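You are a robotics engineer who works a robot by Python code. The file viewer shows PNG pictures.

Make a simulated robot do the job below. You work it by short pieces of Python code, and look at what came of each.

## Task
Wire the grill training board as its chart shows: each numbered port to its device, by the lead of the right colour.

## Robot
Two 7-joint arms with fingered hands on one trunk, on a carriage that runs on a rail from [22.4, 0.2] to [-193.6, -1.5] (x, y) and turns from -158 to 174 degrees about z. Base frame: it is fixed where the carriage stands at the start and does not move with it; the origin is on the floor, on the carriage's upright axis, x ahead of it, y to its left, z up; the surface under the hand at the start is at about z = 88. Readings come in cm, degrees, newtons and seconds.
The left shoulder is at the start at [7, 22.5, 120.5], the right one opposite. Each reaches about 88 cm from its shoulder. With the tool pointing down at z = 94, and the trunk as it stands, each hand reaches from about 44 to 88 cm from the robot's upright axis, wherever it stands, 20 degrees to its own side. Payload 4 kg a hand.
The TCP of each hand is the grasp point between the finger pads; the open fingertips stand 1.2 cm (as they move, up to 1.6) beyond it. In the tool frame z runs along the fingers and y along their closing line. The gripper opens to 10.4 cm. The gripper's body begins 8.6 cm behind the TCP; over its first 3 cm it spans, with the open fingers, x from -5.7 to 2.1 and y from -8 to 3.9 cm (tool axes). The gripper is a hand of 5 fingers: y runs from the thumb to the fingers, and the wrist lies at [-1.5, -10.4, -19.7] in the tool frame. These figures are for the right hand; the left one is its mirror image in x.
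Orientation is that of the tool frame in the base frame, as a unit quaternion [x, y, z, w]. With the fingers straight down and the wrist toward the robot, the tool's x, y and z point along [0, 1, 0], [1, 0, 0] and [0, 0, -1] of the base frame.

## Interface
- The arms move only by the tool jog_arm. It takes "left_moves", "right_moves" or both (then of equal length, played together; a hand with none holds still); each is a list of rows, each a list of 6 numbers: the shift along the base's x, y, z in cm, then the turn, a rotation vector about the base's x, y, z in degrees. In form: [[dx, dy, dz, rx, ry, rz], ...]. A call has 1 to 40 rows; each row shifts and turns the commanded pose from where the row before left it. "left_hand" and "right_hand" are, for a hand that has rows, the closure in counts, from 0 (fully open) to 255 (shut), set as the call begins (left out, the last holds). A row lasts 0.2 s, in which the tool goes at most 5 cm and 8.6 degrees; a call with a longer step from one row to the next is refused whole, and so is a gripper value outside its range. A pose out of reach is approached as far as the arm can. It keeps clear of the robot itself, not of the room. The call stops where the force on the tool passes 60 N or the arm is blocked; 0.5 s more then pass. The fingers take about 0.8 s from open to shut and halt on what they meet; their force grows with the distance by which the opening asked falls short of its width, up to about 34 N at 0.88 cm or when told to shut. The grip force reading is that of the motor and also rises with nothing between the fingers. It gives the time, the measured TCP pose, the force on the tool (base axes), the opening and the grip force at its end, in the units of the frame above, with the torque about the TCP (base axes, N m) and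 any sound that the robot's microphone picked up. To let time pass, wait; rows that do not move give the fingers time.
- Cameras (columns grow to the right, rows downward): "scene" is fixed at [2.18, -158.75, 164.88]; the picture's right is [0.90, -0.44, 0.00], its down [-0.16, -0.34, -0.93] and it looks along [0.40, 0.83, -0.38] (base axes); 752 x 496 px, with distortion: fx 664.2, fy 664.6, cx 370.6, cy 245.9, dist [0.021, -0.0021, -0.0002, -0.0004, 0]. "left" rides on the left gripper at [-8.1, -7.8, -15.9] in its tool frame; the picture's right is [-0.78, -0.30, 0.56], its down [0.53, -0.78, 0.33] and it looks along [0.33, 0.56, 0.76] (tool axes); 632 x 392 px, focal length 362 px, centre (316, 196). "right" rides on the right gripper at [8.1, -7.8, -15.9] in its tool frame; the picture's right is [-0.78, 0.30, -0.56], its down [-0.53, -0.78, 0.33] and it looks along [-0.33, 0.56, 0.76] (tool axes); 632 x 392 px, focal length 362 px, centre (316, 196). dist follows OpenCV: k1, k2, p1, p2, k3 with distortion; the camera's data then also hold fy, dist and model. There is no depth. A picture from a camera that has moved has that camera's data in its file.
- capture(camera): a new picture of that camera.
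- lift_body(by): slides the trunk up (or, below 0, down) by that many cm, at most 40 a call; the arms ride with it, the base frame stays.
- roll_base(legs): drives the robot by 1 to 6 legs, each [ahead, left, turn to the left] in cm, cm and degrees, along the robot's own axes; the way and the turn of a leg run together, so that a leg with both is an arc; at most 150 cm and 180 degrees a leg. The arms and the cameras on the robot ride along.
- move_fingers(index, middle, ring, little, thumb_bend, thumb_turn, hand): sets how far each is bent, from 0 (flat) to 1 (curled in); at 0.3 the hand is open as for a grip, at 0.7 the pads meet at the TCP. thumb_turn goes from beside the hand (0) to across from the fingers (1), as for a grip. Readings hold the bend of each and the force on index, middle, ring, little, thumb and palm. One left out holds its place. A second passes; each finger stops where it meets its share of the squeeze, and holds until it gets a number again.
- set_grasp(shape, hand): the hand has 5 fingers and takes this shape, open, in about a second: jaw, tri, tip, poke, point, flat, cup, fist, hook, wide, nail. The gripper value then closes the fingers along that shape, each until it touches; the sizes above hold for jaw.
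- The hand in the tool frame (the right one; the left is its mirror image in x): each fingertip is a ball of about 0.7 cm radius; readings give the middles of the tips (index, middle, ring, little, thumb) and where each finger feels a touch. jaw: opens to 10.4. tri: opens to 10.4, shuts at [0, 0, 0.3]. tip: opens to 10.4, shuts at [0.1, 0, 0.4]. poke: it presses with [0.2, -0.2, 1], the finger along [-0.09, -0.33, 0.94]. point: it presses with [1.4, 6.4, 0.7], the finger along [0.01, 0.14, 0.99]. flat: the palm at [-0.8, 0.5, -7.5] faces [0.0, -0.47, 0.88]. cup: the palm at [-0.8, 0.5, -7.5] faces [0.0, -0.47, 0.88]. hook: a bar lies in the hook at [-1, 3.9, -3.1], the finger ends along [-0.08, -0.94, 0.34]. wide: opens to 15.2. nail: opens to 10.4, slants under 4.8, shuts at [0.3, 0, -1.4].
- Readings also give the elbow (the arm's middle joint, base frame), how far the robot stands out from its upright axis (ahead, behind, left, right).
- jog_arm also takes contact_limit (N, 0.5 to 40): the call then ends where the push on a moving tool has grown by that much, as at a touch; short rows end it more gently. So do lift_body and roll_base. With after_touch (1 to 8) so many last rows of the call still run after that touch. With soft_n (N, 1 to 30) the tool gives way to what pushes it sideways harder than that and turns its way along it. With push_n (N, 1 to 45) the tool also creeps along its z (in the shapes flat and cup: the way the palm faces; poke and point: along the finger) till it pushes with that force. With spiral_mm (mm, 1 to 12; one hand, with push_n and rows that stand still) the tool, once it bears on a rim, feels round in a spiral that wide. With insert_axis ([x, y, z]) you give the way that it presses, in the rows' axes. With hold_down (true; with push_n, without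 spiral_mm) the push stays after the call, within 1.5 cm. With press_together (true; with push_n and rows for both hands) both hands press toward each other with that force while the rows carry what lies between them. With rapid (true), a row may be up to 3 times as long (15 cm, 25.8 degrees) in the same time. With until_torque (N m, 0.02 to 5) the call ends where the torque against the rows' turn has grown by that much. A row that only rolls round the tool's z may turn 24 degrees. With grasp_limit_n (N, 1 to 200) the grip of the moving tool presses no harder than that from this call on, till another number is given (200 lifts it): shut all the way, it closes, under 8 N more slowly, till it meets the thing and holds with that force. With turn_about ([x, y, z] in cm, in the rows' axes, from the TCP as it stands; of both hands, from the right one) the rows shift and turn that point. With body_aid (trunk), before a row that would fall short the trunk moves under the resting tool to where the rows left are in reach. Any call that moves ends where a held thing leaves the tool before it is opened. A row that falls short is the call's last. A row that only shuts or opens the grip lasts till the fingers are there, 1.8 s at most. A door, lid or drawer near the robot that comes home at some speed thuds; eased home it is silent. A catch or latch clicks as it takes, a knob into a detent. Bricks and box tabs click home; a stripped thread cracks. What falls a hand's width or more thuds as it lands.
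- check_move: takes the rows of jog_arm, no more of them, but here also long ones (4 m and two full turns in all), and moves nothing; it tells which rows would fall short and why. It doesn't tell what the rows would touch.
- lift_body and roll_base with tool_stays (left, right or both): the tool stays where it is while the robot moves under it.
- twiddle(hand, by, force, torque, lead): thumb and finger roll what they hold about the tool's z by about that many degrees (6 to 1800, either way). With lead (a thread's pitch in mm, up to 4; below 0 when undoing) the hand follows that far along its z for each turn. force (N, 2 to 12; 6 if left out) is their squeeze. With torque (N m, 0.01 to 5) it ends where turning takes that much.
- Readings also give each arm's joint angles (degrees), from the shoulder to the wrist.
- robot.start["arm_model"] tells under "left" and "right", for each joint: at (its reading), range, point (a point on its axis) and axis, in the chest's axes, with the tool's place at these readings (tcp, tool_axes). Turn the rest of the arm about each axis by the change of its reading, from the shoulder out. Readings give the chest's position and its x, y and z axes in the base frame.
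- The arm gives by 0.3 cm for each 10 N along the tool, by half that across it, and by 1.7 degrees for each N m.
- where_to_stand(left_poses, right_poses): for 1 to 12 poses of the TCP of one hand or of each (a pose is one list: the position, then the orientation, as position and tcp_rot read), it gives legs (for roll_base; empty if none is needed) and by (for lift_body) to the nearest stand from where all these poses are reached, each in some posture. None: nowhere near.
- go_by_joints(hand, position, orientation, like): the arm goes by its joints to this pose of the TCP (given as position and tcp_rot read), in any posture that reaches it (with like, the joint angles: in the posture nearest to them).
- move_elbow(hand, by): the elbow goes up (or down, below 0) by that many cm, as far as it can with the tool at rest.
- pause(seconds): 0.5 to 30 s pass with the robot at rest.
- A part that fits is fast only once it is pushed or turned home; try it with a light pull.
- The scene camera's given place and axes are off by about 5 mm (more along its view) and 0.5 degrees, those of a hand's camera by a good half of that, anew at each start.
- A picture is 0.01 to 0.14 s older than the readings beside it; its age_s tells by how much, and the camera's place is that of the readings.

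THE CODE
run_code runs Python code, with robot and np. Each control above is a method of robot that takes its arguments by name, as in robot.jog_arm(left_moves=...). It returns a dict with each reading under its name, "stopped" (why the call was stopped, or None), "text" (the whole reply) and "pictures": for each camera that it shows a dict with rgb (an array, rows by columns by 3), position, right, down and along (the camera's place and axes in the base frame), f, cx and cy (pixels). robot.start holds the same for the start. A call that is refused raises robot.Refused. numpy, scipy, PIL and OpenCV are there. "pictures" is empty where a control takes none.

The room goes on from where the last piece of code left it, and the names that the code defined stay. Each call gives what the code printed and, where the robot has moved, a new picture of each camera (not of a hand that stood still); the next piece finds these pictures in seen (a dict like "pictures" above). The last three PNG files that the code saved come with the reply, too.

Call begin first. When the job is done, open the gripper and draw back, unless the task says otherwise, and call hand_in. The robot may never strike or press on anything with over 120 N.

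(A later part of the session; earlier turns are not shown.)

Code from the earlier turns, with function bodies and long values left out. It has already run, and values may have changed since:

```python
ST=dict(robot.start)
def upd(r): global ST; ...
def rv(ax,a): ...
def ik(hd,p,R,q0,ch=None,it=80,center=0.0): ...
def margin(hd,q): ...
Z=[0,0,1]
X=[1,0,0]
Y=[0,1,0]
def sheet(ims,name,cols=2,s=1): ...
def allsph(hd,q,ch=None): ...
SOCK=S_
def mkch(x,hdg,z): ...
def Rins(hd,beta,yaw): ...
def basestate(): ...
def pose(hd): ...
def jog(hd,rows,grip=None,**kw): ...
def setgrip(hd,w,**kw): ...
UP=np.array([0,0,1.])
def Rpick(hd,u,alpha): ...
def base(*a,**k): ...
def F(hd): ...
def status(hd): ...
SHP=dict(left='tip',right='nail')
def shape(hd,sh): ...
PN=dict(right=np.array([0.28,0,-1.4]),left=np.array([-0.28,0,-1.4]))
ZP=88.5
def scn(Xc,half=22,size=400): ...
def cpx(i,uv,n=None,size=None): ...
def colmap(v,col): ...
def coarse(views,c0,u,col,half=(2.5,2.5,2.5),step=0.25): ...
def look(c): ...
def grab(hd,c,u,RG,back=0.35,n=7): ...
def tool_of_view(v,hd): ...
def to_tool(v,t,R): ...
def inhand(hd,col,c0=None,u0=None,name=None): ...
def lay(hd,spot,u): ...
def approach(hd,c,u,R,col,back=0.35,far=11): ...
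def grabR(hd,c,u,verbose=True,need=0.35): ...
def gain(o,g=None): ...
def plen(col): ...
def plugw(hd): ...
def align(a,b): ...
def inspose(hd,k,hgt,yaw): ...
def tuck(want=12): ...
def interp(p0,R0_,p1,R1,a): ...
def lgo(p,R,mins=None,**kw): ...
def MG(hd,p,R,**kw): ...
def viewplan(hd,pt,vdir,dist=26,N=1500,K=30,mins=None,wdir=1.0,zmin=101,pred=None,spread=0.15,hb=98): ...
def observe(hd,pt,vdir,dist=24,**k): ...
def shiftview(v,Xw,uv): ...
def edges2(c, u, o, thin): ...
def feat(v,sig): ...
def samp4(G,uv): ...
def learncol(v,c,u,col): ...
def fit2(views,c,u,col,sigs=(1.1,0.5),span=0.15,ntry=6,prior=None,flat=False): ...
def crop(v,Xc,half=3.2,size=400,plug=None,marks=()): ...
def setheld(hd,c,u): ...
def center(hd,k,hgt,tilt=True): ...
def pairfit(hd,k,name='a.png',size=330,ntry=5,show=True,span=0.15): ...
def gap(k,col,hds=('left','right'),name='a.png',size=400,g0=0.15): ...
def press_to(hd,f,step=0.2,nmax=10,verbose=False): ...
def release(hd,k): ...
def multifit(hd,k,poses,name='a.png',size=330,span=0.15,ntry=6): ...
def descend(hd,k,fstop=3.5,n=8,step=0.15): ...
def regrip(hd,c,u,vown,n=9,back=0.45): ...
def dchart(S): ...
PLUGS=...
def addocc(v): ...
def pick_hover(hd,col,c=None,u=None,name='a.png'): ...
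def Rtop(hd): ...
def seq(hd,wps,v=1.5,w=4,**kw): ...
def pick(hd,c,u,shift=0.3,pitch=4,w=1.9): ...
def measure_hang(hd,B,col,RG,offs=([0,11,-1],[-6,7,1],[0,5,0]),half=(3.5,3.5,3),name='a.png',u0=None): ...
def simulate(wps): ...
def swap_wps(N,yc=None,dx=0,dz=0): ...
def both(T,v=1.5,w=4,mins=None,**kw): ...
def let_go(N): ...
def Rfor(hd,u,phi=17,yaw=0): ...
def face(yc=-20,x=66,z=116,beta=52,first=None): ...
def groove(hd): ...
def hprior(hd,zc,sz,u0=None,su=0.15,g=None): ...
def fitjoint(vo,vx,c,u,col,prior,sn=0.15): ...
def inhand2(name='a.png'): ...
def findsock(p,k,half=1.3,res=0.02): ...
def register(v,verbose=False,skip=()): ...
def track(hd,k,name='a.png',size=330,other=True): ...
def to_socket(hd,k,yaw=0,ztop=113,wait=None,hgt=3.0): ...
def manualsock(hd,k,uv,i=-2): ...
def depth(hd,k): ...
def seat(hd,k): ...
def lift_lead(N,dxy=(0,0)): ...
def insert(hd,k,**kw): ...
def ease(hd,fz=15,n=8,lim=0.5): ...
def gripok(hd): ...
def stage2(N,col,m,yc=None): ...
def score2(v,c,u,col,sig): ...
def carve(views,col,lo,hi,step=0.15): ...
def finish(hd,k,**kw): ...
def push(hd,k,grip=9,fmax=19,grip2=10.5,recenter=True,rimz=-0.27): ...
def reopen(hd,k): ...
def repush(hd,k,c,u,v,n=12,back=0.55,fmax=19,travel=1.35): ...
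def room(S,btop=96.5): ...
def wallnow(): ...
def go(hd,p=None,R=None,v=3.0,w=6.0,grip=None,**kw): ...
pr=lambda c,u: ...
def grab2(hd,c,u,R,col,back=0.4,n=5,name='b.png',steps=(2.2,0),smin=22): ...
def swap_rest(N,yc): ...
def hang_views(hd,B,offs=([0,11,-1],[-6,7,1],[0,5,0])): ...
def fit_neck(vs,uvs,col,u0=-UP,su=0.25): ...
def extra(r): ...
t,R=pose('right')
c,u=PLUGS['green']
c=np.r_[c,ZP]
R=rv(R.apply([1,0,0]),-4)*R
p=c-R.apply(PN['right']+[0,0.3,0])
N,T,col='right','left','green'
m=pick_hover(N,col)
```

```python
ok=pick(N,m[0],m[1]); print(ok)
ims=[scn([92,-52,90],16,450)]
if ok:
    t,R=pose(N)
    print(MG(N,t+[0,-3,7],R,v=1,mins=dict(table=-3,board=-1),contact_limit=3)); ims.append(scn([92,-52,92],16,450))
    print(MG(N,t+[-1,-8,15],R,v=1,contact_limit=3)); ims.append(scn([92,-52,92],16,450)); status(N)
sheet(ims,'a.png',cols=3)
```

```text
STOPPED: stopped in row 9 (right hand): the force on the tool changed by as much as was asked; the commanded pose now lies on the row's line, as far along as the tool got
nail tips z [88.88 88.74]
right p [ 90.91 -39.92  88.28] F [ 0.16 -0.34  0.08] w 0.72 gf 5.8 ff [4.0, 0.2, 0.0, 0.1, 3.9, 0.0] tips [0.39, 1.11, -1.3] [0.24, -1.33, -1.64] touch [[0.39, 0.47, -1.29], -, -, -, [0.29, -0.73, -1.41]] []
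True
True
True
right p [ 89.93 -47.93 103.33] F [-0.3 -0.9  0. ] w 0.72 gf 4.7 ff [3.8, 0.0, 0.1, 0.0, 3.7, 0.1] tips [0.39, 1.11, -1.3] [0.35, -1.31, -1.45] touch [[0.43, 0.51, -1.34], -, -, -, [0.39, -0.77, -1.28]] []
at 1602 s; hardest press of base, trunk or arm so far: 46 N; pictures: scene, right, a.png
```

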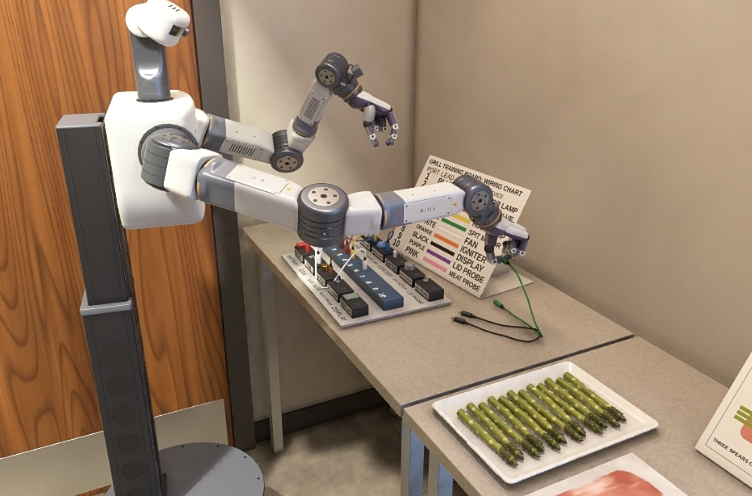

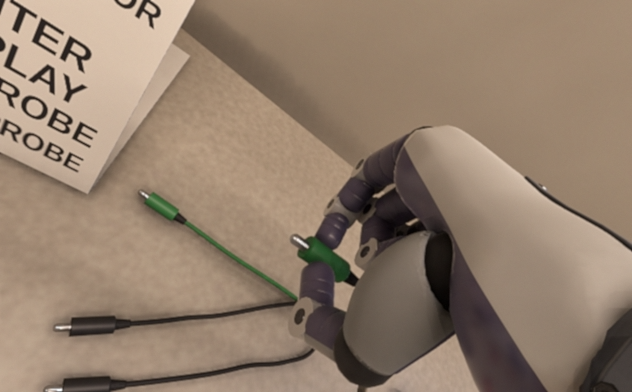

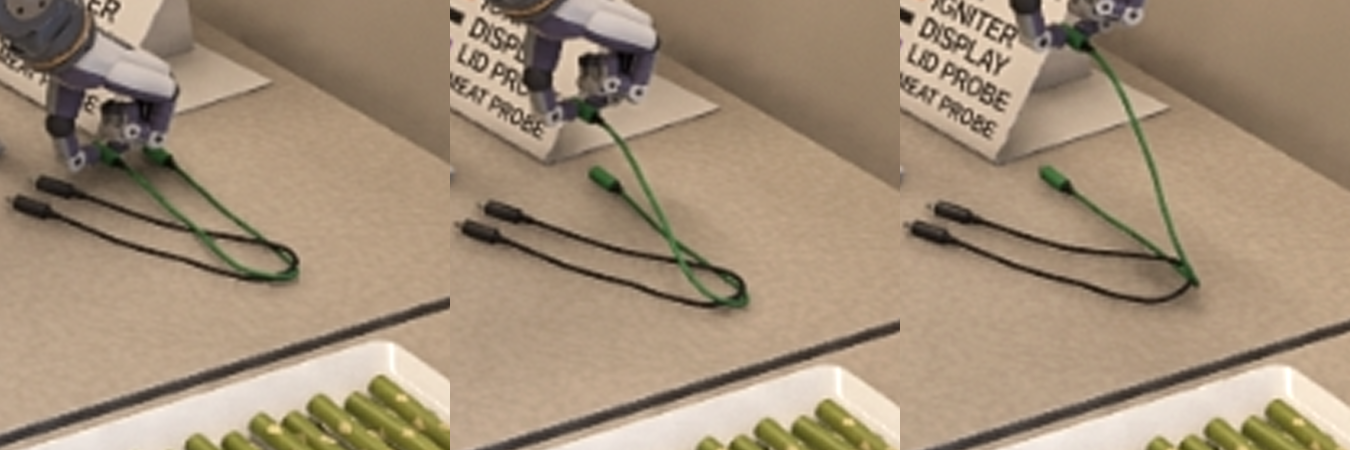

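```python
ims=[];t,R=pose(N);Rh=interp(t,R,t,Rtop(N),0.4)[1]
for p_,R_ in (([94,-53,108],R),([94,-55,114],interp(t,R,t,Rtop(N),0.2)[1]),([94,-54,121],Rh)):
    ok=MG(N,p_,R_,v=1,contact_limit=3);print(ok,F(N));ims.append(scn([92,-52,96],18,450))
    if not ok:break
status(N);sheet(ims,'a.png',cols=3)
```

```text
NOT MOVED right [ 94. -53. 108.] right hand would fall short: row 2 (row 2: joint 4 at its end (1 is at the shoulder); short by 1.9 cm and 0.0 degrees; no clear posture reaches the last pose from here; it does with the tool turned by {'wall': 63.5, 'back': 19.9, 'table': 15.0, 'board': 19.9, 'chart': 16.3, 'other': 31.4, 'err': 0.9}
False [-0.3 -0.9  0. ]
right p [ 89.93 -47.93 103.33] F [-0.3 -0.9  0. ] w 0.72 gf 4.7 ff [3.8, 0.0, 0.1, 0.0, 3.7, 0.1] tips [0.39, 1.11, -1.3] [0.35, -1.31, -1.45] touch [[0.43, 0.51, -1.34], -, -, -, [0.39, -0.77, -1.28]] []
at 1606 s; hardest press of base, trunk or arm so far: 46 N; pictures: scene, a.png
```

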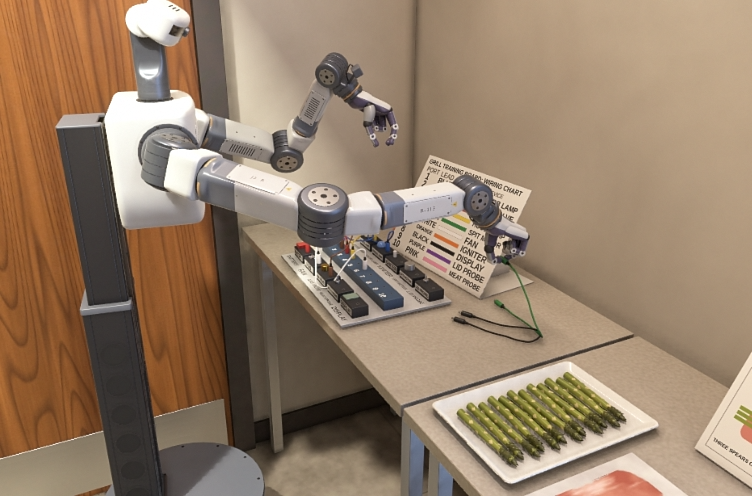

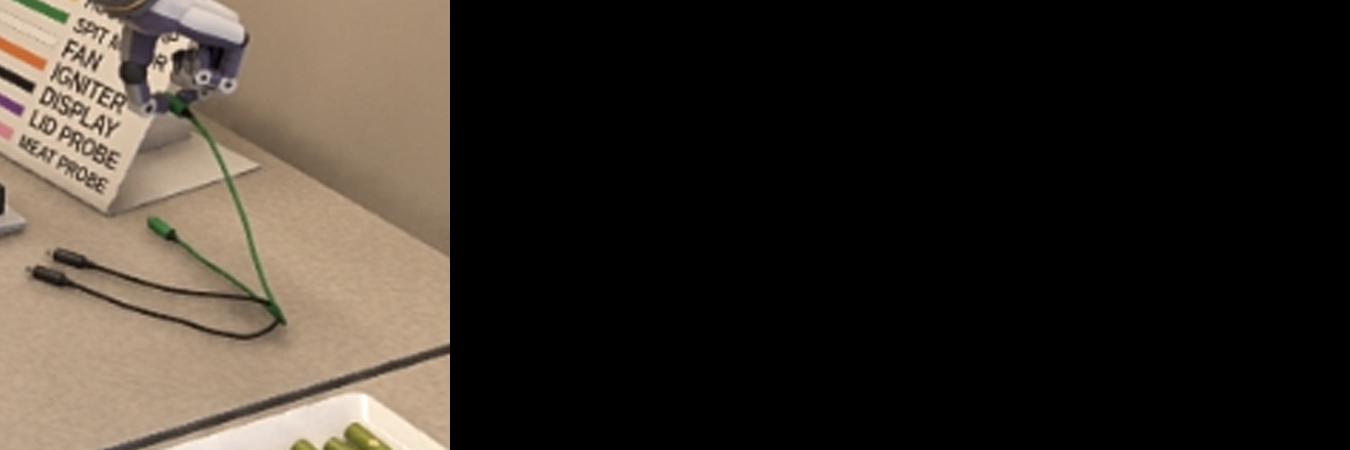

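```python
ims=[];t,R=pose(N);Rp=rv(Y,-22)*R;Rq=rv(Z,-10)*Rtop(N)
for p_,R_ in (([94,-52,108],Rp),([95,-54,114],interp(t,Rp,t,Rq,0.3)[1]),([95,-53,121],interp(t,Rp,t,Rq,0.6)[1])):
    ok=MG(N,p_,R_,v=1,w=3,contact_limit=3);print(ok,F(N));ims.append(scn([92,-52,96],18,450))
    if not ok:break
status(N);sheet(ims,'a.png',cols=3)
```

```text
True [-0.4  0.1  0. ]
True [ 0.  -0.3 -0.5]
NOT MOVED right [ 95. -53. 121.] right hand would fall short: row 2 (row 2: the arm is stretched; short by 1.3 cm and 2.0 degrees; no clear posture reaches the last pose from here; it does with the tool turned by [2.0, -28.0, -11.0]  {'wall': 64.0, 'back': 19.5, 'table': 26.8, 'board': 25.8, 'chart': 20.9, 'other': 31.5, 'err': 0.2}
False [ 0.  -0.3 -0.5]
right p [ 95.02 -54.02 113.95] F [ 0.  -0.3 -0.5] w 0.68 gf 4.9 ff [3.9, 0.0, 0.0, 0.0, 4.1, 0.1] tips [0.3, 1.07, -1.38] [0.33, -1.33, -1.54] touch [[0.32, 0.49, -1.26], -, -, -, [0.31, -0.7, -1.4]] []
at 1617 s; hardest press of base, trunk or arm so far: 46 N; pictures: scene, right, a.png
```

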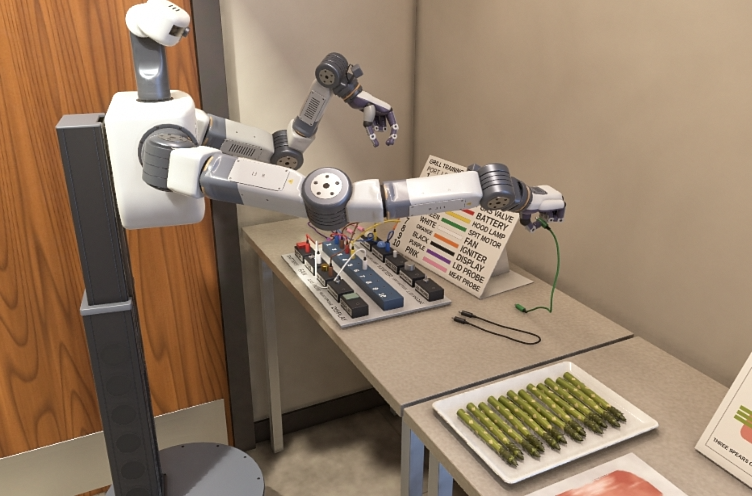

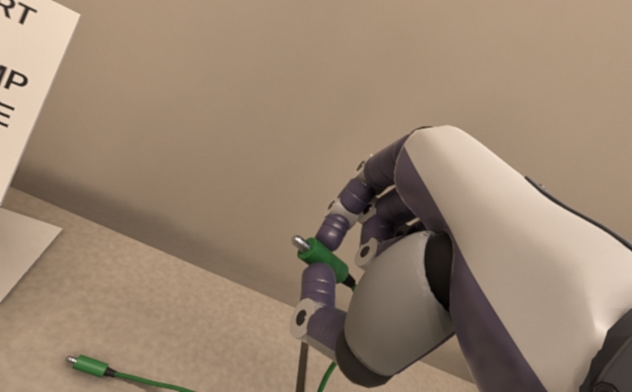

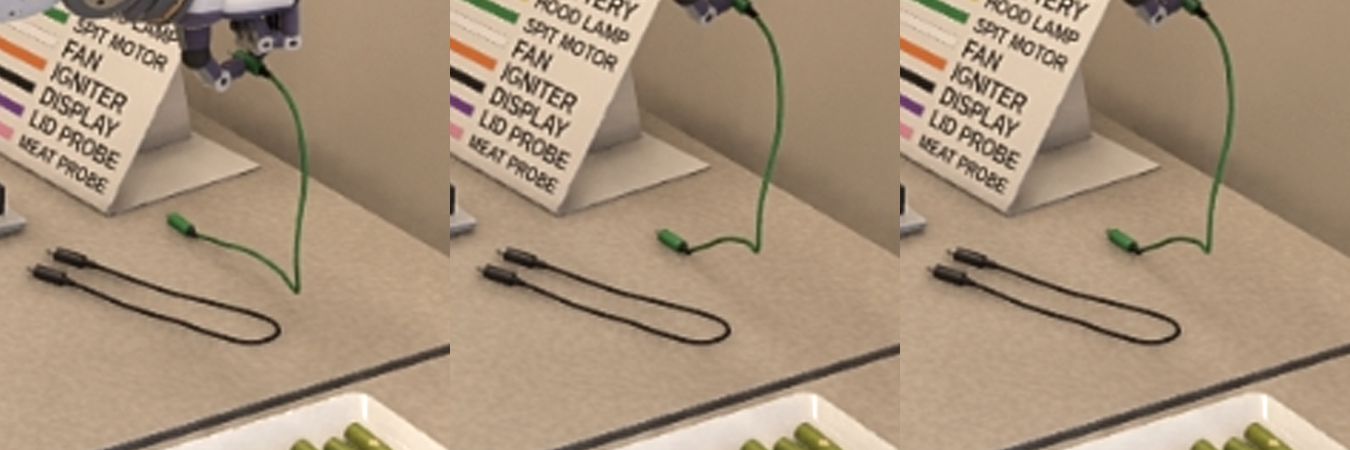

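```python
t,R=pose(N)
ok=MG(N,[91,-49,119],interp(t,R,t,Rtop(N),0.4)[1],v=1,w=3);print(ok)
ok=ok and base(None,None,141,stay=None);print(ok)
ok=ok and MG(N,[86,-46,140],Rtop(N),v=1.2,w=3);print(ok)
ok=ok and base(8,-12,None,stay=None,order='xh');print(ok,wallnow(),pose('left')[0],pose('right')[0])
ok=ok and MG(T,[62,-2,116],Rins(T,20,0));print(ok,wallnow())
ok=ok and MG(N,[66,-36,147],Rtop(N),v=1.5) and MG(N,[64,-20,149],Rtop(N),v=1.5);print(ok)
if ok:
    upd(robot.pause(seconds=12))
    if SHP[T]!='tri':shape(T,'tri')
    setgrip(T,3.6,grasp_limit_n=5)
    m=measure_hang(T,pose(N)[0]+[1.2,-4,-38.3],col,Rins(T,20,0))
```

```text
True
True
True
True 12.5 [ 67.63  -7.87 135.49] [ 71.76 -48.39 140.12]
True 8.0
True
hang green coarse 2.37 -> [ 65.79 -24.09 110.79] [-0.   -0.01 -1.  ] [54, 47, 50] from upper [  1.6   -4.19 -38.13]
at 1661 s; hardest press of base, trunk or arm so far: 46 N; pictures: scene, right, left, a.png
```

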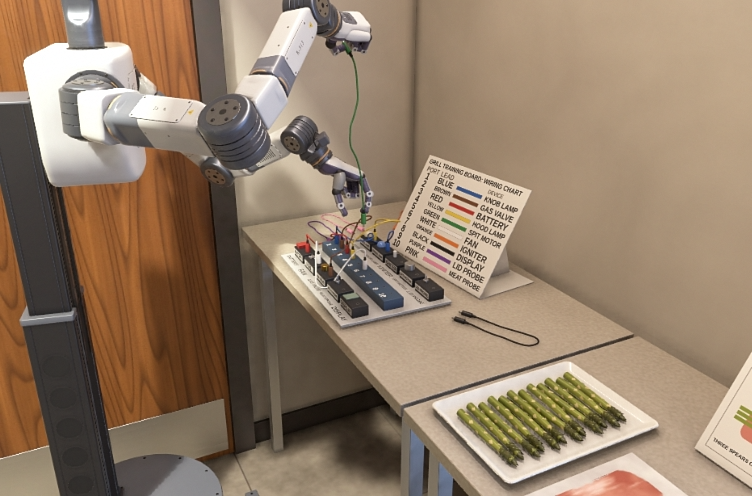

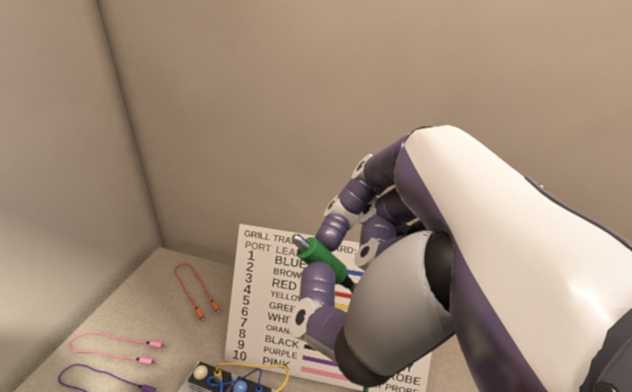

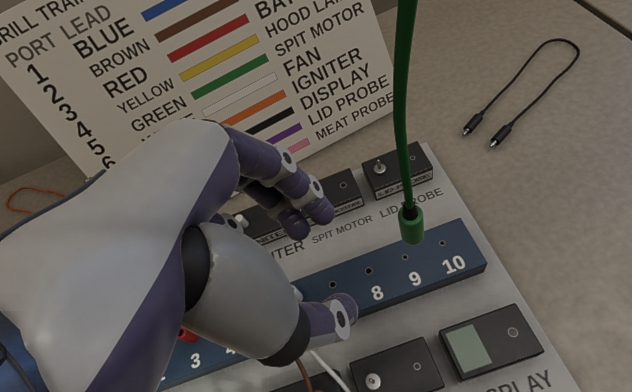

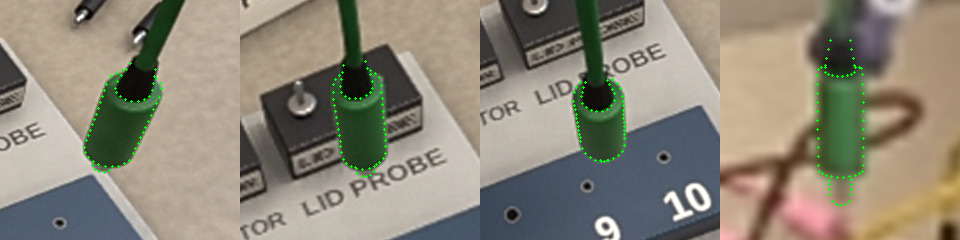

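```python
m=stage2(N,col,m,yc=-24); print(wallnow())
```

```text
pre-close offset [-0.04 -0.03 -0.01] [46]
left p [ 65.89 -23.97 111.54] F [-0.09 -0.02  0.02] w 0.37 gf 3.4 ff [3.0, 1.1, 0.0, 0.0, 3.8, 0.0] tips [-0.86, 0.66, 0.48] [0.1, -1.29, 0.28] touch [[-0.56, 0.24, 0.4], [0.4, 0.23, 0.72], -, -, [0.0, -0.65, 0.28]] []
   mid [0.9, 0.71, 0.28]
left p [ 64.4  -26.   142.97] F [ 0.   0.9 -0.3] w 0.39 gf 4.0 ff [3.3, 1.5, 0.1, 0.0, 4.1, 0.0] tips [-0.95, 0.62, 0.38] [0.1, -1.29, 0.28] touch [[-0.64, 0.23, 0.37], [0.4, 0.26, 0.82], -, -, [-0.03, -0.76, 0.3]] []
right p [ 62.06 -28.88 113.53] F [-0.8  0.3  0.6] w 0.62 gf 4.4 ff [4.2, 0.0, 0.0, 0.1, 4.0, 0.1] tips [0.38, 0.86, -1.38] [0.33, -1.33, -1.54] touch [[0.28, 0.39, -1.13], -, -, -, [0.31, -0.81, -1.16]] []
left p [ 67.46 -16.97 142.95] F [ 0.   -0.09 -0.13] w 0.37 gf 4.5 ff [3.3, 1.4, 0.0, 0.0, 3.9, 0.0] tips [-0.95, 0.62, 0.38] [-0.02, -1.33, 0.32] touch [[-0.58, 0.27, 0.26], [0.43, 0.33, 0.68], -, -, [0.07, -0.66, 0.28]] []
hang green coarse 2.06 -> [ 68.39 -21.1  111.48] [-0.13  0.03 -0.99] [48, 46, 51] from upper [  0.93  -4.13 -31.47]
14.2
at 1705 s; hardest press of base, trunk or arm so far: 46 N; pictures: scene, right, left, b.png, a.png
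```

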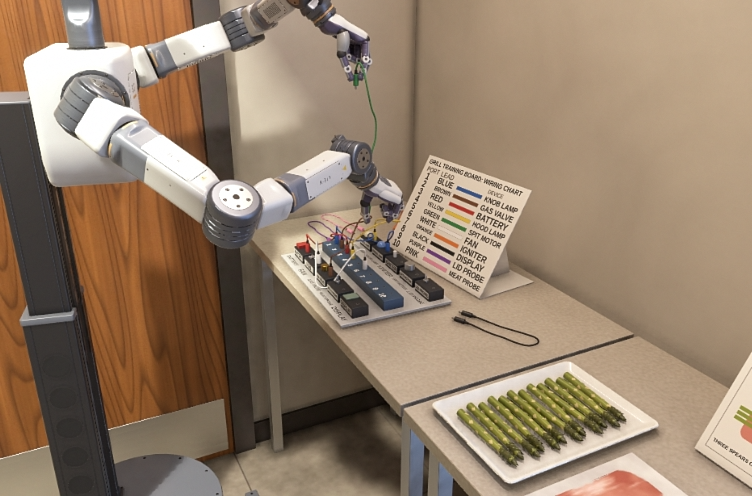

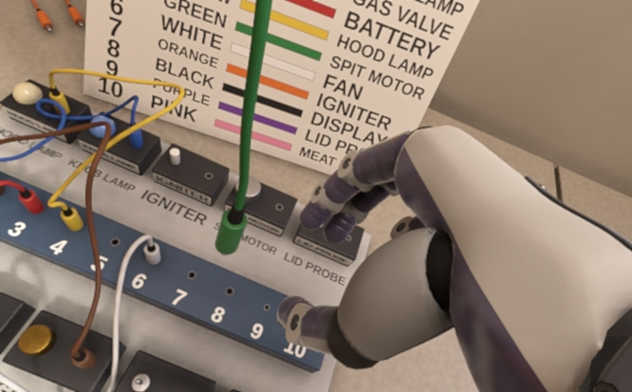

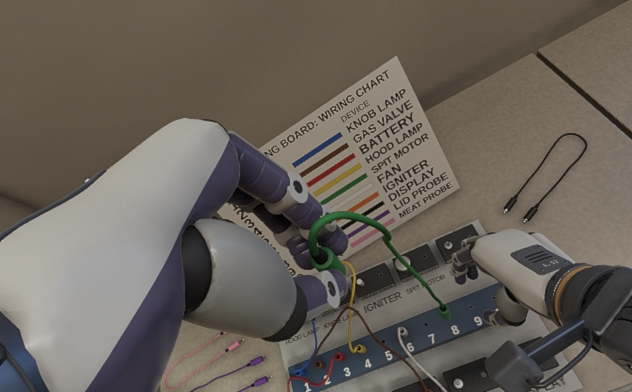

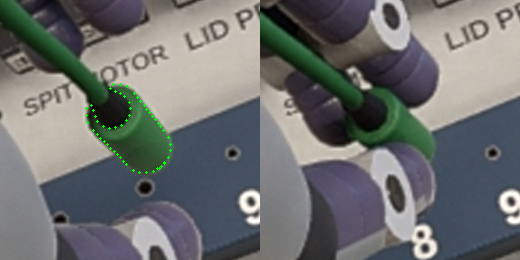

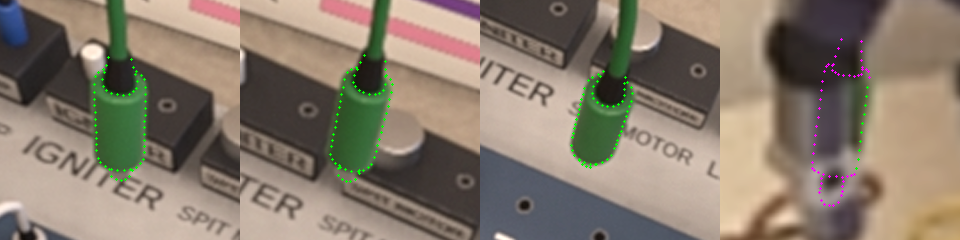

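```python
ok=grab2(N,m[0],m[1],Rfor(N,m[1]),col)
if ok:
    print(face(yc=-24)); print(inhand2()); status('left'); status('right'); print(wallnow())
```

```text
pre-close offset [-0.14  0.04  0.03] [51]
right p [ 68.54 -21.39 112.13] F [-0.14 -0.02  0.  ] w 0.13 gf 5.2 ff [2.6, 3.1, 0.0, 0.1, 5.5, 0.0] tips [0.92, 0.45, 0.52] [0.07, -1.46, 0.37] touch [[0.54, 0.09, 0.38], [-0.45, 0.25, 0.59], -, -, [0.0, -0.74, 0.35]] []
   mid [-0.77, 0.66, 0.39]
True
in hand left [ 0.09 -0.09  0.79] [0.23 0.02 0.97] [26, 40] shift [ 0.17 -0.08] groove [-0.01 -0.05]
in hand right [ 0.   -0.11  0.86] [-0.2  -0.08  0.98] [28, 37] shift [0.11 0.01] groove [-0.08 -0.15]
{'left': [26, 40], 'right': [28, 37]}
left p [ 65.8  -16.03 116.16] F [ 0.23 -0.36 -0.3 ] w 0.25 gf 3.6 ff [3.7, 1.7, 0.0, 0.1, 3.9, 0.0] tips [-0.9, 0.73, 0.58] [0.07, -1.24, 0.34] touch [[-0.5, 0.34, 0.36], [0.42, 0.38, 0.48], -, -, [0.0, -0.6, 0.34]] []
right p [ 66.02 -32.04 116.  ] F [ 0.24  0.47 -0.42] w 0.25 gf 2.8 ff [0.9, 3.3, 0.1, 0.0, 3.3, 0.1] tips [0.95, 0.4, 0.4] [0.09, -1.3, 0.3] touch [[0.58, 0.22, 0.33], [-0.51, 0.27, 0.49], -, -, [-0.04, -0.71, 0.34]] []
8.2
at 1722 s; hardest press of base, trunk or arm so far: 46 N; pictures: scene, right, left, b.png, a.png
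```

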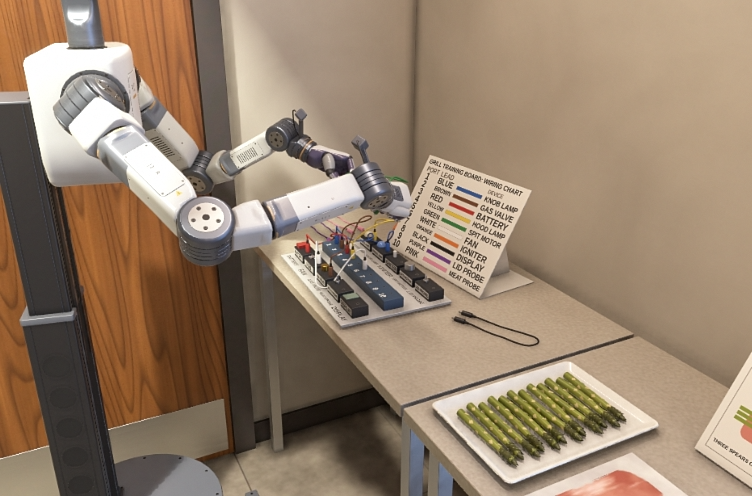

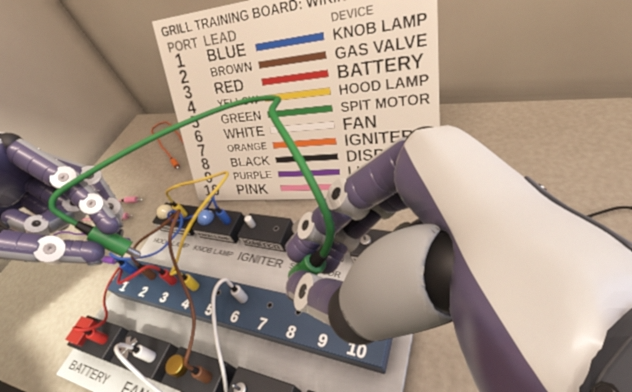

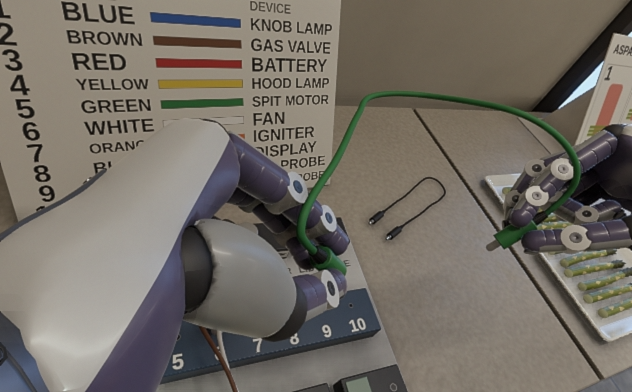

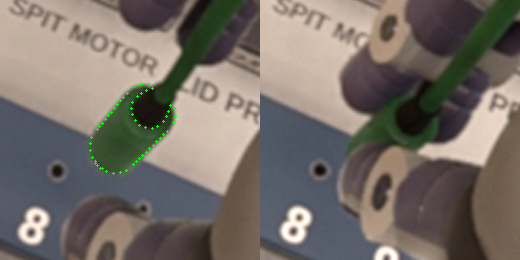

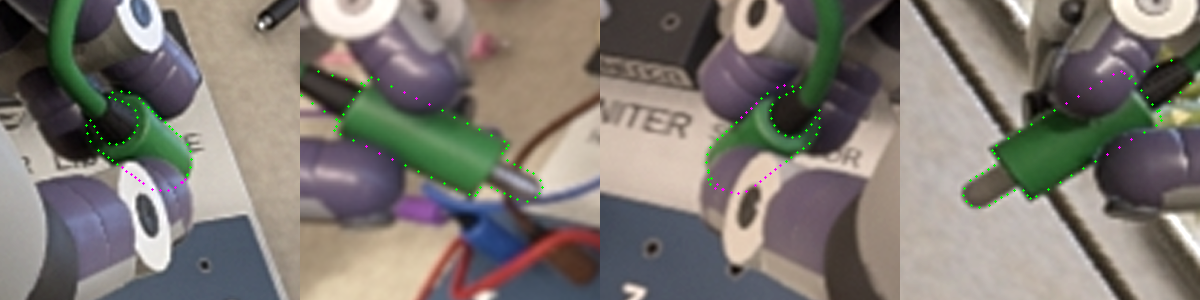

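```python
tuck(16)
print(base(18,-10,135,order='zxh',stay=None),wallnow(),pose('left')[0],pose('right')[0])
print(to_socket('right','spit',yaw=5,wait=[-6,15,114],ztop=111),wallnow())
print(track('right','spit',size=450))
```

```text
True 11.6 [ 76.79 -13.94 110.32] [ 77.78 -30.07 110.2 ]
True 4.8
track right spit c [ 0.04 -0.15  0.87] u [-0.17 -0.09  0.98] [31] socks ['ign', 'spit'] vis-est [-0.13  0.12 -0.06] tip-socket [-0.25  0.25  2.98] tilt [-0.02  0.03]
(array([-0.25,  0.25,  2.98]), array([-0.02,  0.03, -1.  ]), 31, True)
at 1737 s; hardest press of base, trunk or arm so far: 46 N; pictures: scene, right, left, a.png
```

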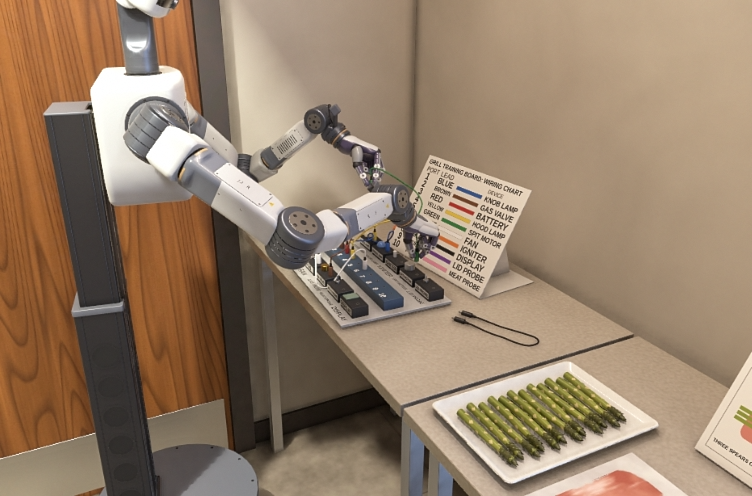

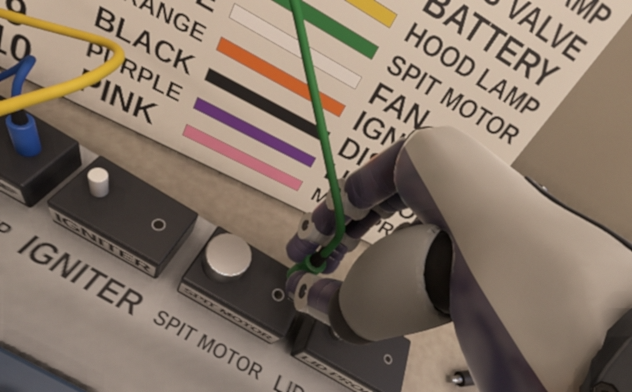

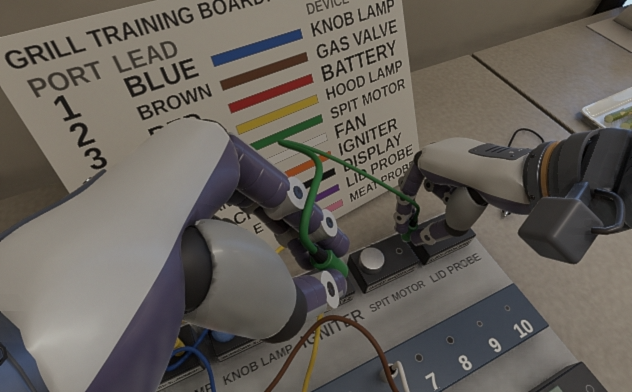

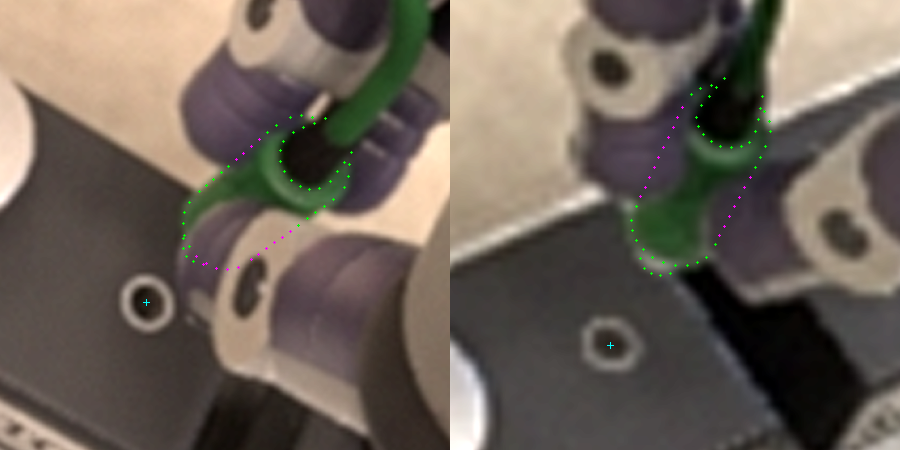

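```python
center('right','spit',1.5); d,uw,s_,ok=track('right','spit',size=450)
if s_>25: print(ok,finish('right','spit',grip2=12))
```

```text
track right spit c [ 0.05 -0.17  0.87] u [-0.17 -0.1   0.98] [30] socks ['ign', 'spit'] vis-est [ 0.15 -0.03 -0.03] tip-socket [ 0.13 -0.04  1.48] tilt [-0.01 -0.  ]
push right spit slip 0.10:-0.5(-0.3,-0.2) -0.05:0.8(-0.2,0.2) -0.20:3.1(0.2,-0.3) -0.25:2.5(-0.2,-0.0) -0.30:2.1(0.2,0.1) -0.40:3.2(0.5,-0.3) -0.55:4.3(0.7,-1.4) -0.70:6.3(0.4,-1.1) -0.85:6.2(-0.0,-1.1) -1.00:7.5(0.8,-0.9) -1.15:8.0(-0.0,0.2) -1.30:9.6(-0.6,0.9) -1.40:11.3(-2.0,-0.1) -1.50:12.5(-1.3,0.2) -1.56:12.8(-0.5,0.6) -1.62:13.6(0.1,-0.9) -1.68:14.1(-0.7,0.2) -1.74:14.7(-0.9,-0.3) -1.80:15.5(-0.2,-1.1) -1.86:15.1(0.8,-0.1) -1.92:16.6(-0.8,-0.2) -1.98:16.6(0.3,0.1) -2.04:16.1(1.2,-0.5) -2.10:17.7(-0.6,-0.6) lat [-0.22 -0.34]
right p [ 81.92 -22.83  93.98] F [-0.59 -0.56 17.7 ] w 0.38 gf 12.0 ff [10.4, 11.0, 0.1, 0.1, 13.0, 0.0] tips [0.83, 0.24, 0.4] [0.16, -0.94, 0.23] touch [[0.54, 0.04, 0.29], [-0.58, 0.46, 0.56], -, -, [-0.01, -0.4, 0.24]] []
   [-0.03 -0.03  0.  ] [-0.97 -0.73 17.86] [10.4, 11.0, 0.1, 0.1, 12.9, 0.1] []
   [-0.05 -0.04  0.  ] [ 0.09 -0.17 17.94] [10.7, 11.0, 0.1, 0.1, 12.3, 0.0] []
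   [ 0.   -0.01  0.  ] [ 0.15 -0.32 18.08] [10.6, 11.0, 0.0, 0.1, 12.3, 0.0] []
   [ 0.01 -0.02  0.  ] [-0.69  0.93 17.87] [10.7, 10.1, 0.1, 0.0, 12.8, 0.0] []
   [-0.03  0.05  0.  ] [ 0.03 -0.24 18.11] [10.6, 10.8, 0.1, 0.1, 12.2, 0.1] []
True no
at 1766 s; hardest press of base, trunk or arm so far: 46 N; pictures: scene, right, a.png
```

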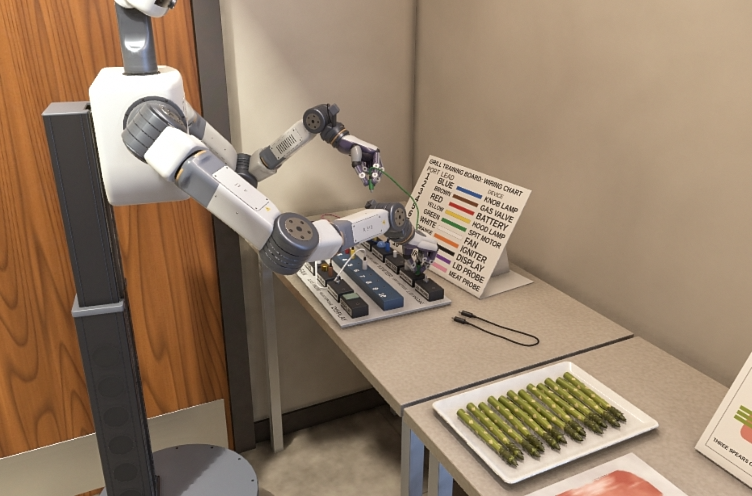

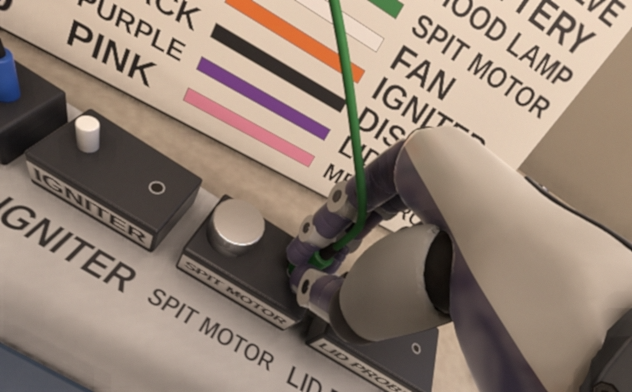

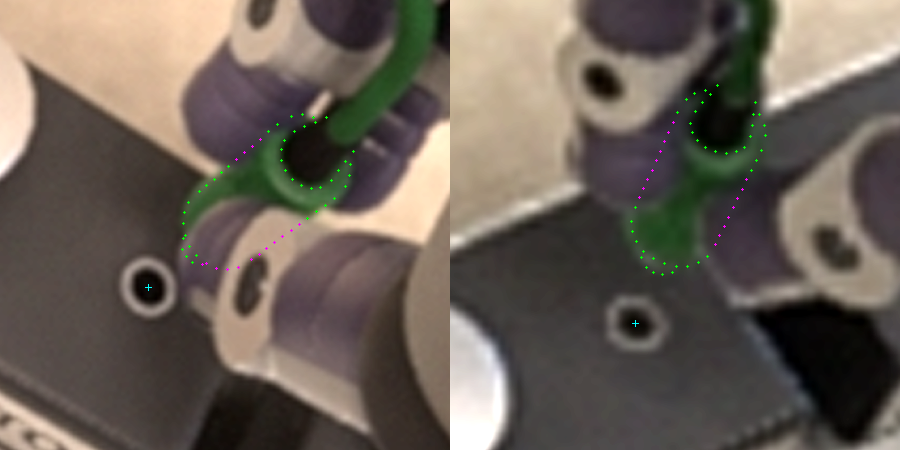

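```python
vs=[look('left'),look('right')]
sheet([crop(v,SOCK['spit']+UP*1.5,3,400,marks=[SOCK['spit']]) for v in vs]+[scn(SOCK['spit']+UP*1.5,3,400)],'b.png',cols=3)
q=reopen('right','spit')
```

```text
standing [ 0.05 -0.16  1.74] [-0.02  0.08 -1.  ] [47, 41] []
at 1772 s; hardest press of base, trunk or arm so far: 46 N; pictures: scene, right, b.png, a.png
```

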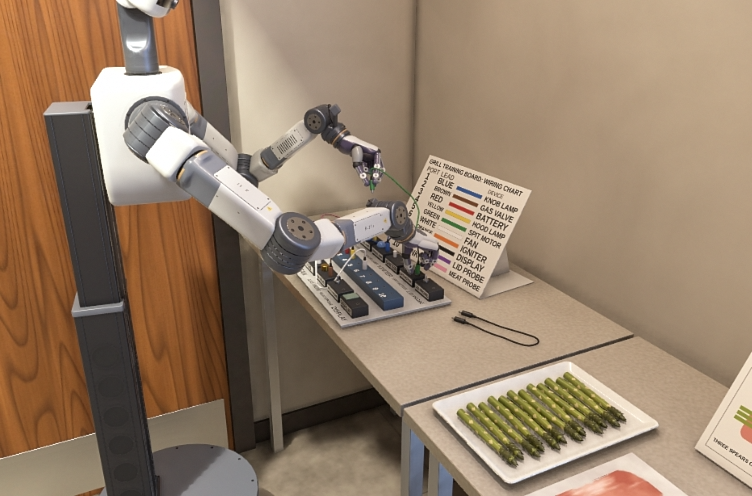

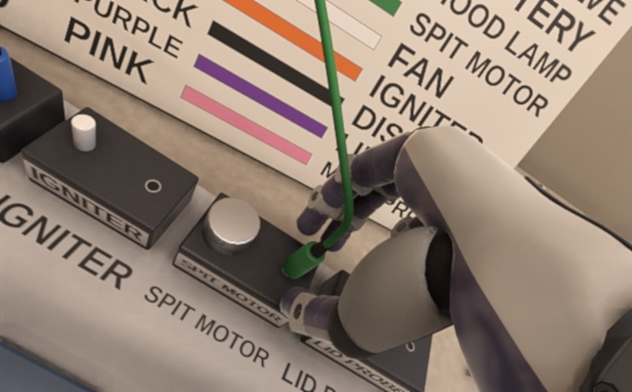

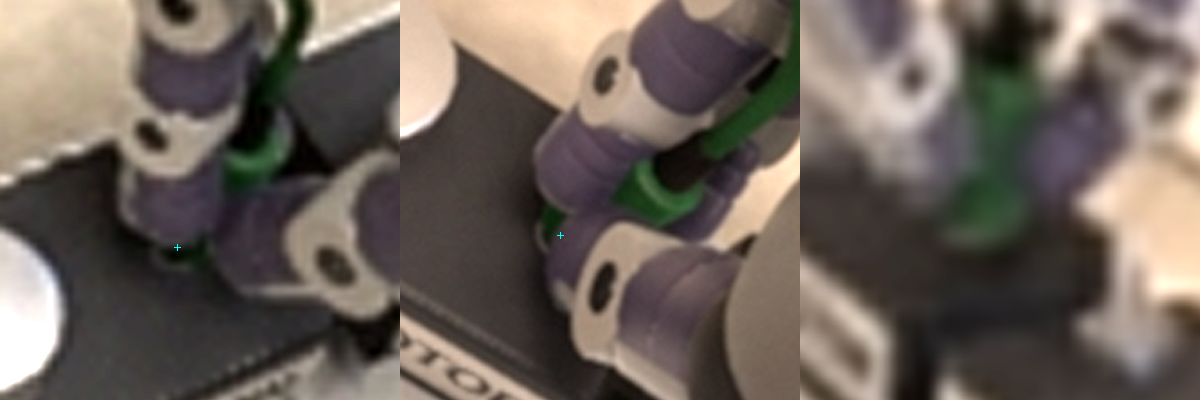

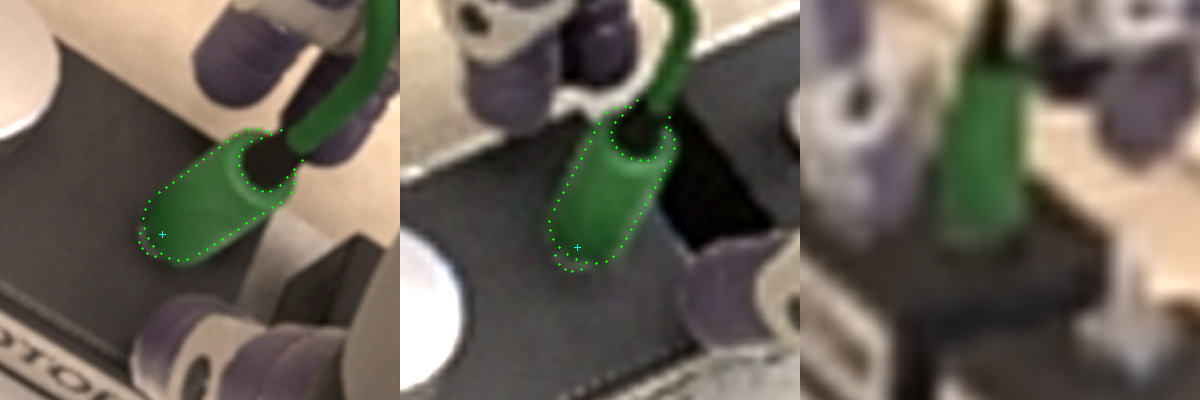

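```python
def repush(hd,k,c,u,v,n=12,back=0.55,fmax=19,travel=1.35,lim=0.25,upright=True):
    if upright: c=np.r_[SOCK[k][:2]*0.8+c[:2]*0.2,c[2]];u=-UP
    regrip(hd,c,u,v,n=n,back=back);f=F(hd);lat=np.zeros(2);cmd=0;log=[];res='no'
    while cmd<travel:
        st=0.15 if f[2]<8 else (0.1 if f[2]<12.5 else 0.06);dxy=np.clip(np.where(abs(f[:2])>0.7,f[:2],0)*0.05,-0.08,0.08)
        if np.linalg.norm(lat+dxy)>lim:dxy*=0
        lat+=dxy;r=jog(hd,[[dxy[0],dxy[1],-st,0,0,0]]+[[0]*6]*2);cmd+=st;f=F(hd);log.append('%.2f:%.1f(%.1f,%.1f)'%(cmd,f[2],f[0],f[1]))
        if any('snap' in e for e in extra(r)): res='snap';break
        if r['stopped'] or extra(r) or f[2]>fmax: res='stop %s'%extra(r);break
    print('repush',res,' '.join(log),lat);status(hd)
    if res=='snap':
        g,ims=seat(hd,k); sheet(ims,'b.png',cols=2)
    return res
t,R=pose('right');print(R.inv().apply(-UP))
go('right',t+[0,0.15,0.3],rv(X,-3)*R,v=0.5);v=look('right')
print(repush('right','spit',q[0],q[1],v,n=11,travel=1.5))
```

```text
[-0.17 -0.1   0.98]
regrip shift [ 0.39  0.38 -0.09]
right p [ 82.17 -22.43  94.61] F [-0.9   0.02  0.19] w 0.47 gf 7.9 ff [2.3, 3.8, 0.0, 0.0, 6.9, 0.0] tips [0.74, 0.55, 0.46] [0.0, -1.16, 0.29] touch [[0.41, 0.29, 0.26], [-0.54, 0.53, 0.26], -, -, [-0.08, -0.57, 0.28]] []
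repush snap 0.15:0.9(0.1,0.1) 0.30:3.2(-0.6,-0.0) 0.45:5.9(-0.8,-0.5) 0.60:7.5(-1.2,-0.7) 0.75:8.3(-0.7,-0.6) 0.85:9.8(-0.0,-0.3) 0.95:11.0(-0.5,-0.2) 1.05:11.3(-0.7,0.0) 1.15:12.3(-1.2,-0.5) 1.25:9.5(-0.5,-0.5) [-0.24  0.  ]
right p [ 81.97 -22.46  93.85] F [-0.45 -0.48  9.54] w 0.47 gf 10.4 ff [3.4, 9.4, 0.0, 0.0, 11.8, 0.0] tips [0.84, 0.67, 0.42] [0.11, -1.05, 0.14] touch [[0.44, 0.47, 0.26], [-0.5, 0.57, 0.41], -, -, [0.0, -0.46, 0.33]] ['heard: snap']
seated at [-1.14  0.47 13.83] []
right p [ 82.29 -26.07  99.  ] F [-0.3  0.1 -0.2] w 2.63 gf 0.0 ff [0.0, 0.0, 0.0, 0.0, 0.1, 0.0] tips [0.92, 1.96, 0.5] [0.01, -2.11, 0.35] touch None []
sounds []
gap spit 0.02 per view [0.04 0.02] [44. 41.]
snap
at 1795 s; hardest press of base, trunk or arm so far: 46 N; pictures: scene, right, b.png
```

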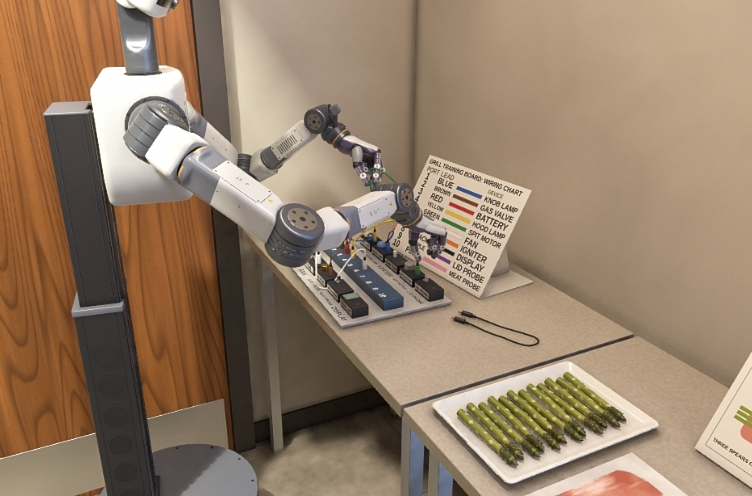

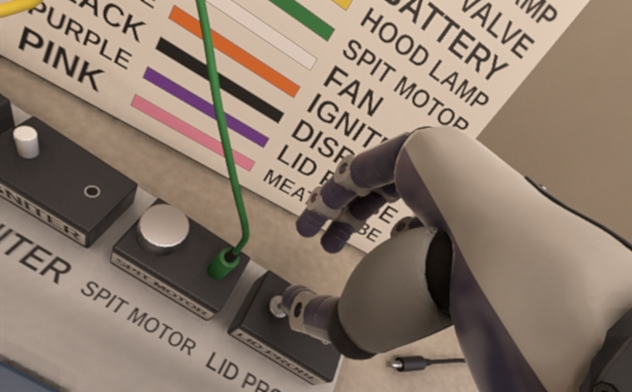

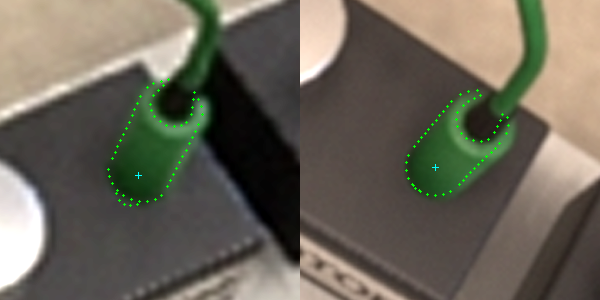

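```python
t,R=pose('right'); print(MG('right',t+[-2,-3,6],R,mins=dict(board=-3),contact_limit=4),MG('right',[72,-30,111],Rins('right',35,10),contact_limit=4))
tuck(14);print(wallnow())
print(base(11,-12,None,order='xh'),wallnow())
vs=[look('left'),look('right'),look('scene')]
for cl,lo,hi in(('brown',[60,-16,94],[78,3,110]),('yellow',[70,-16,95],[86,3,110])):
    G,S=carve(vs,cl,lo,hi,0.25)
    print(cl,[(tuple(G[i,j,k].round(1)),round(S[i,j,k],2)) for j in range(0,G.shape[1],6) for i,k in [np.unravel_index(np.argmax(S[:,j,:]),S[:,j,:].shape)]])
sheet([crop(v,SOCK['p5']+UP*6,13,450,marks=[SOCK['p5']]) for v in vs],'a.png',cols=3)
```

```text
True True
11.3
True 12.3
brown [((np.float64(63.8), np.float64(-16.0), np.float64(102.0)), np.float64(0.47)), ((np.float64(68.5), np.float64(-14.5), np.float64(106.0)), np.float64(0.47)), ((np.float64(69.2), np.float64(-13.0), np.float64(105.2)), np.float64(0.53)), ((np.float64(69.8), np.float64(-11.5), np.float64(104.5)), np.float64(0.55)), ((np.float64(71.0), np.float64(-10.0), np.float64(104.2)), np.float64(0.78)), ((np.float64(75.5), np.float64(-8.5), np.float64(104.5)), np.float64(0.76)), ((np.float64(75.8), np.float64(-7.0), np.float64(103.5)), np.float64(0.81)), ((np.float64(75.2), np.float64(-5.5), np.float64(102.5)), np.float64(0.74)), ((np.float64(74.5), np.float64(-4.0), np.float64(101.8)), np.float64(0.7)), ((np.float64(71.2), np.float64(-2.5), np.float64(94.0)), np.float64(0.57)), ((np.float64(78.0), np.float64(-1.0), np.float64(97.8)), np.float64(0.56)), ((np.float64(77.5), np.float64(0.5), np.float64(97.0)), np.float64(0.57)), ((np.float64(71.2), np.float64(2.0), np.float64(94.0)), np.float64(0.53))]
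yellow [((np.float64(75.2), np.float64(-16.0), np.float64(109.5)), np.float64(0.37)), ((np.float64(73.5), np.float64(-14.5), np.float64(108.2)), np.float64(0.39)), ((np.float64(70.0), np.float64(-13.0), np.float64(102.0)), np.float64(0.43)), ((np.float64(78.0), np.float64(-11.5), np.float64(104.2)), np.float64(0.49)), ((np.float64(78.8), np.float64(-10.0), np.float64(103.0)), np.float64(0.5)), ((np.float64(77.0), np.float64(-8.5), np.float64(101.8)), np.float64(0.69)), ((np.float64(75.2), np.float64(-7.0), np.float64(100.5)), np.float64(0.73)), ((np.float64(73.5), np.float64(-5.5), np.float64(98.2)), np.float64(0.72)), ((np.float64(79.0), np.float64(-4.0), np.float64(97.2)), np.float64(0.56)), ((np.float64(79.8), np.float64(-2.5), np.float64(99.8)), np.float64(0.55)), ((np.float64(80.5), np.float64(-1.0), np.float64(98.5)), np.float64(0.52)), ((np.float64(81.2), np.float64(0.5), np.float64(95.5)), np.float64(0.55)), ((np.float64(81.8), np.float64(2.0), np.float64(95.8)), np.float64(0.57))]
at 1807 s; hardest press of base, trunk or arm so far: 46 N; pictures: scene, right, a.png
```

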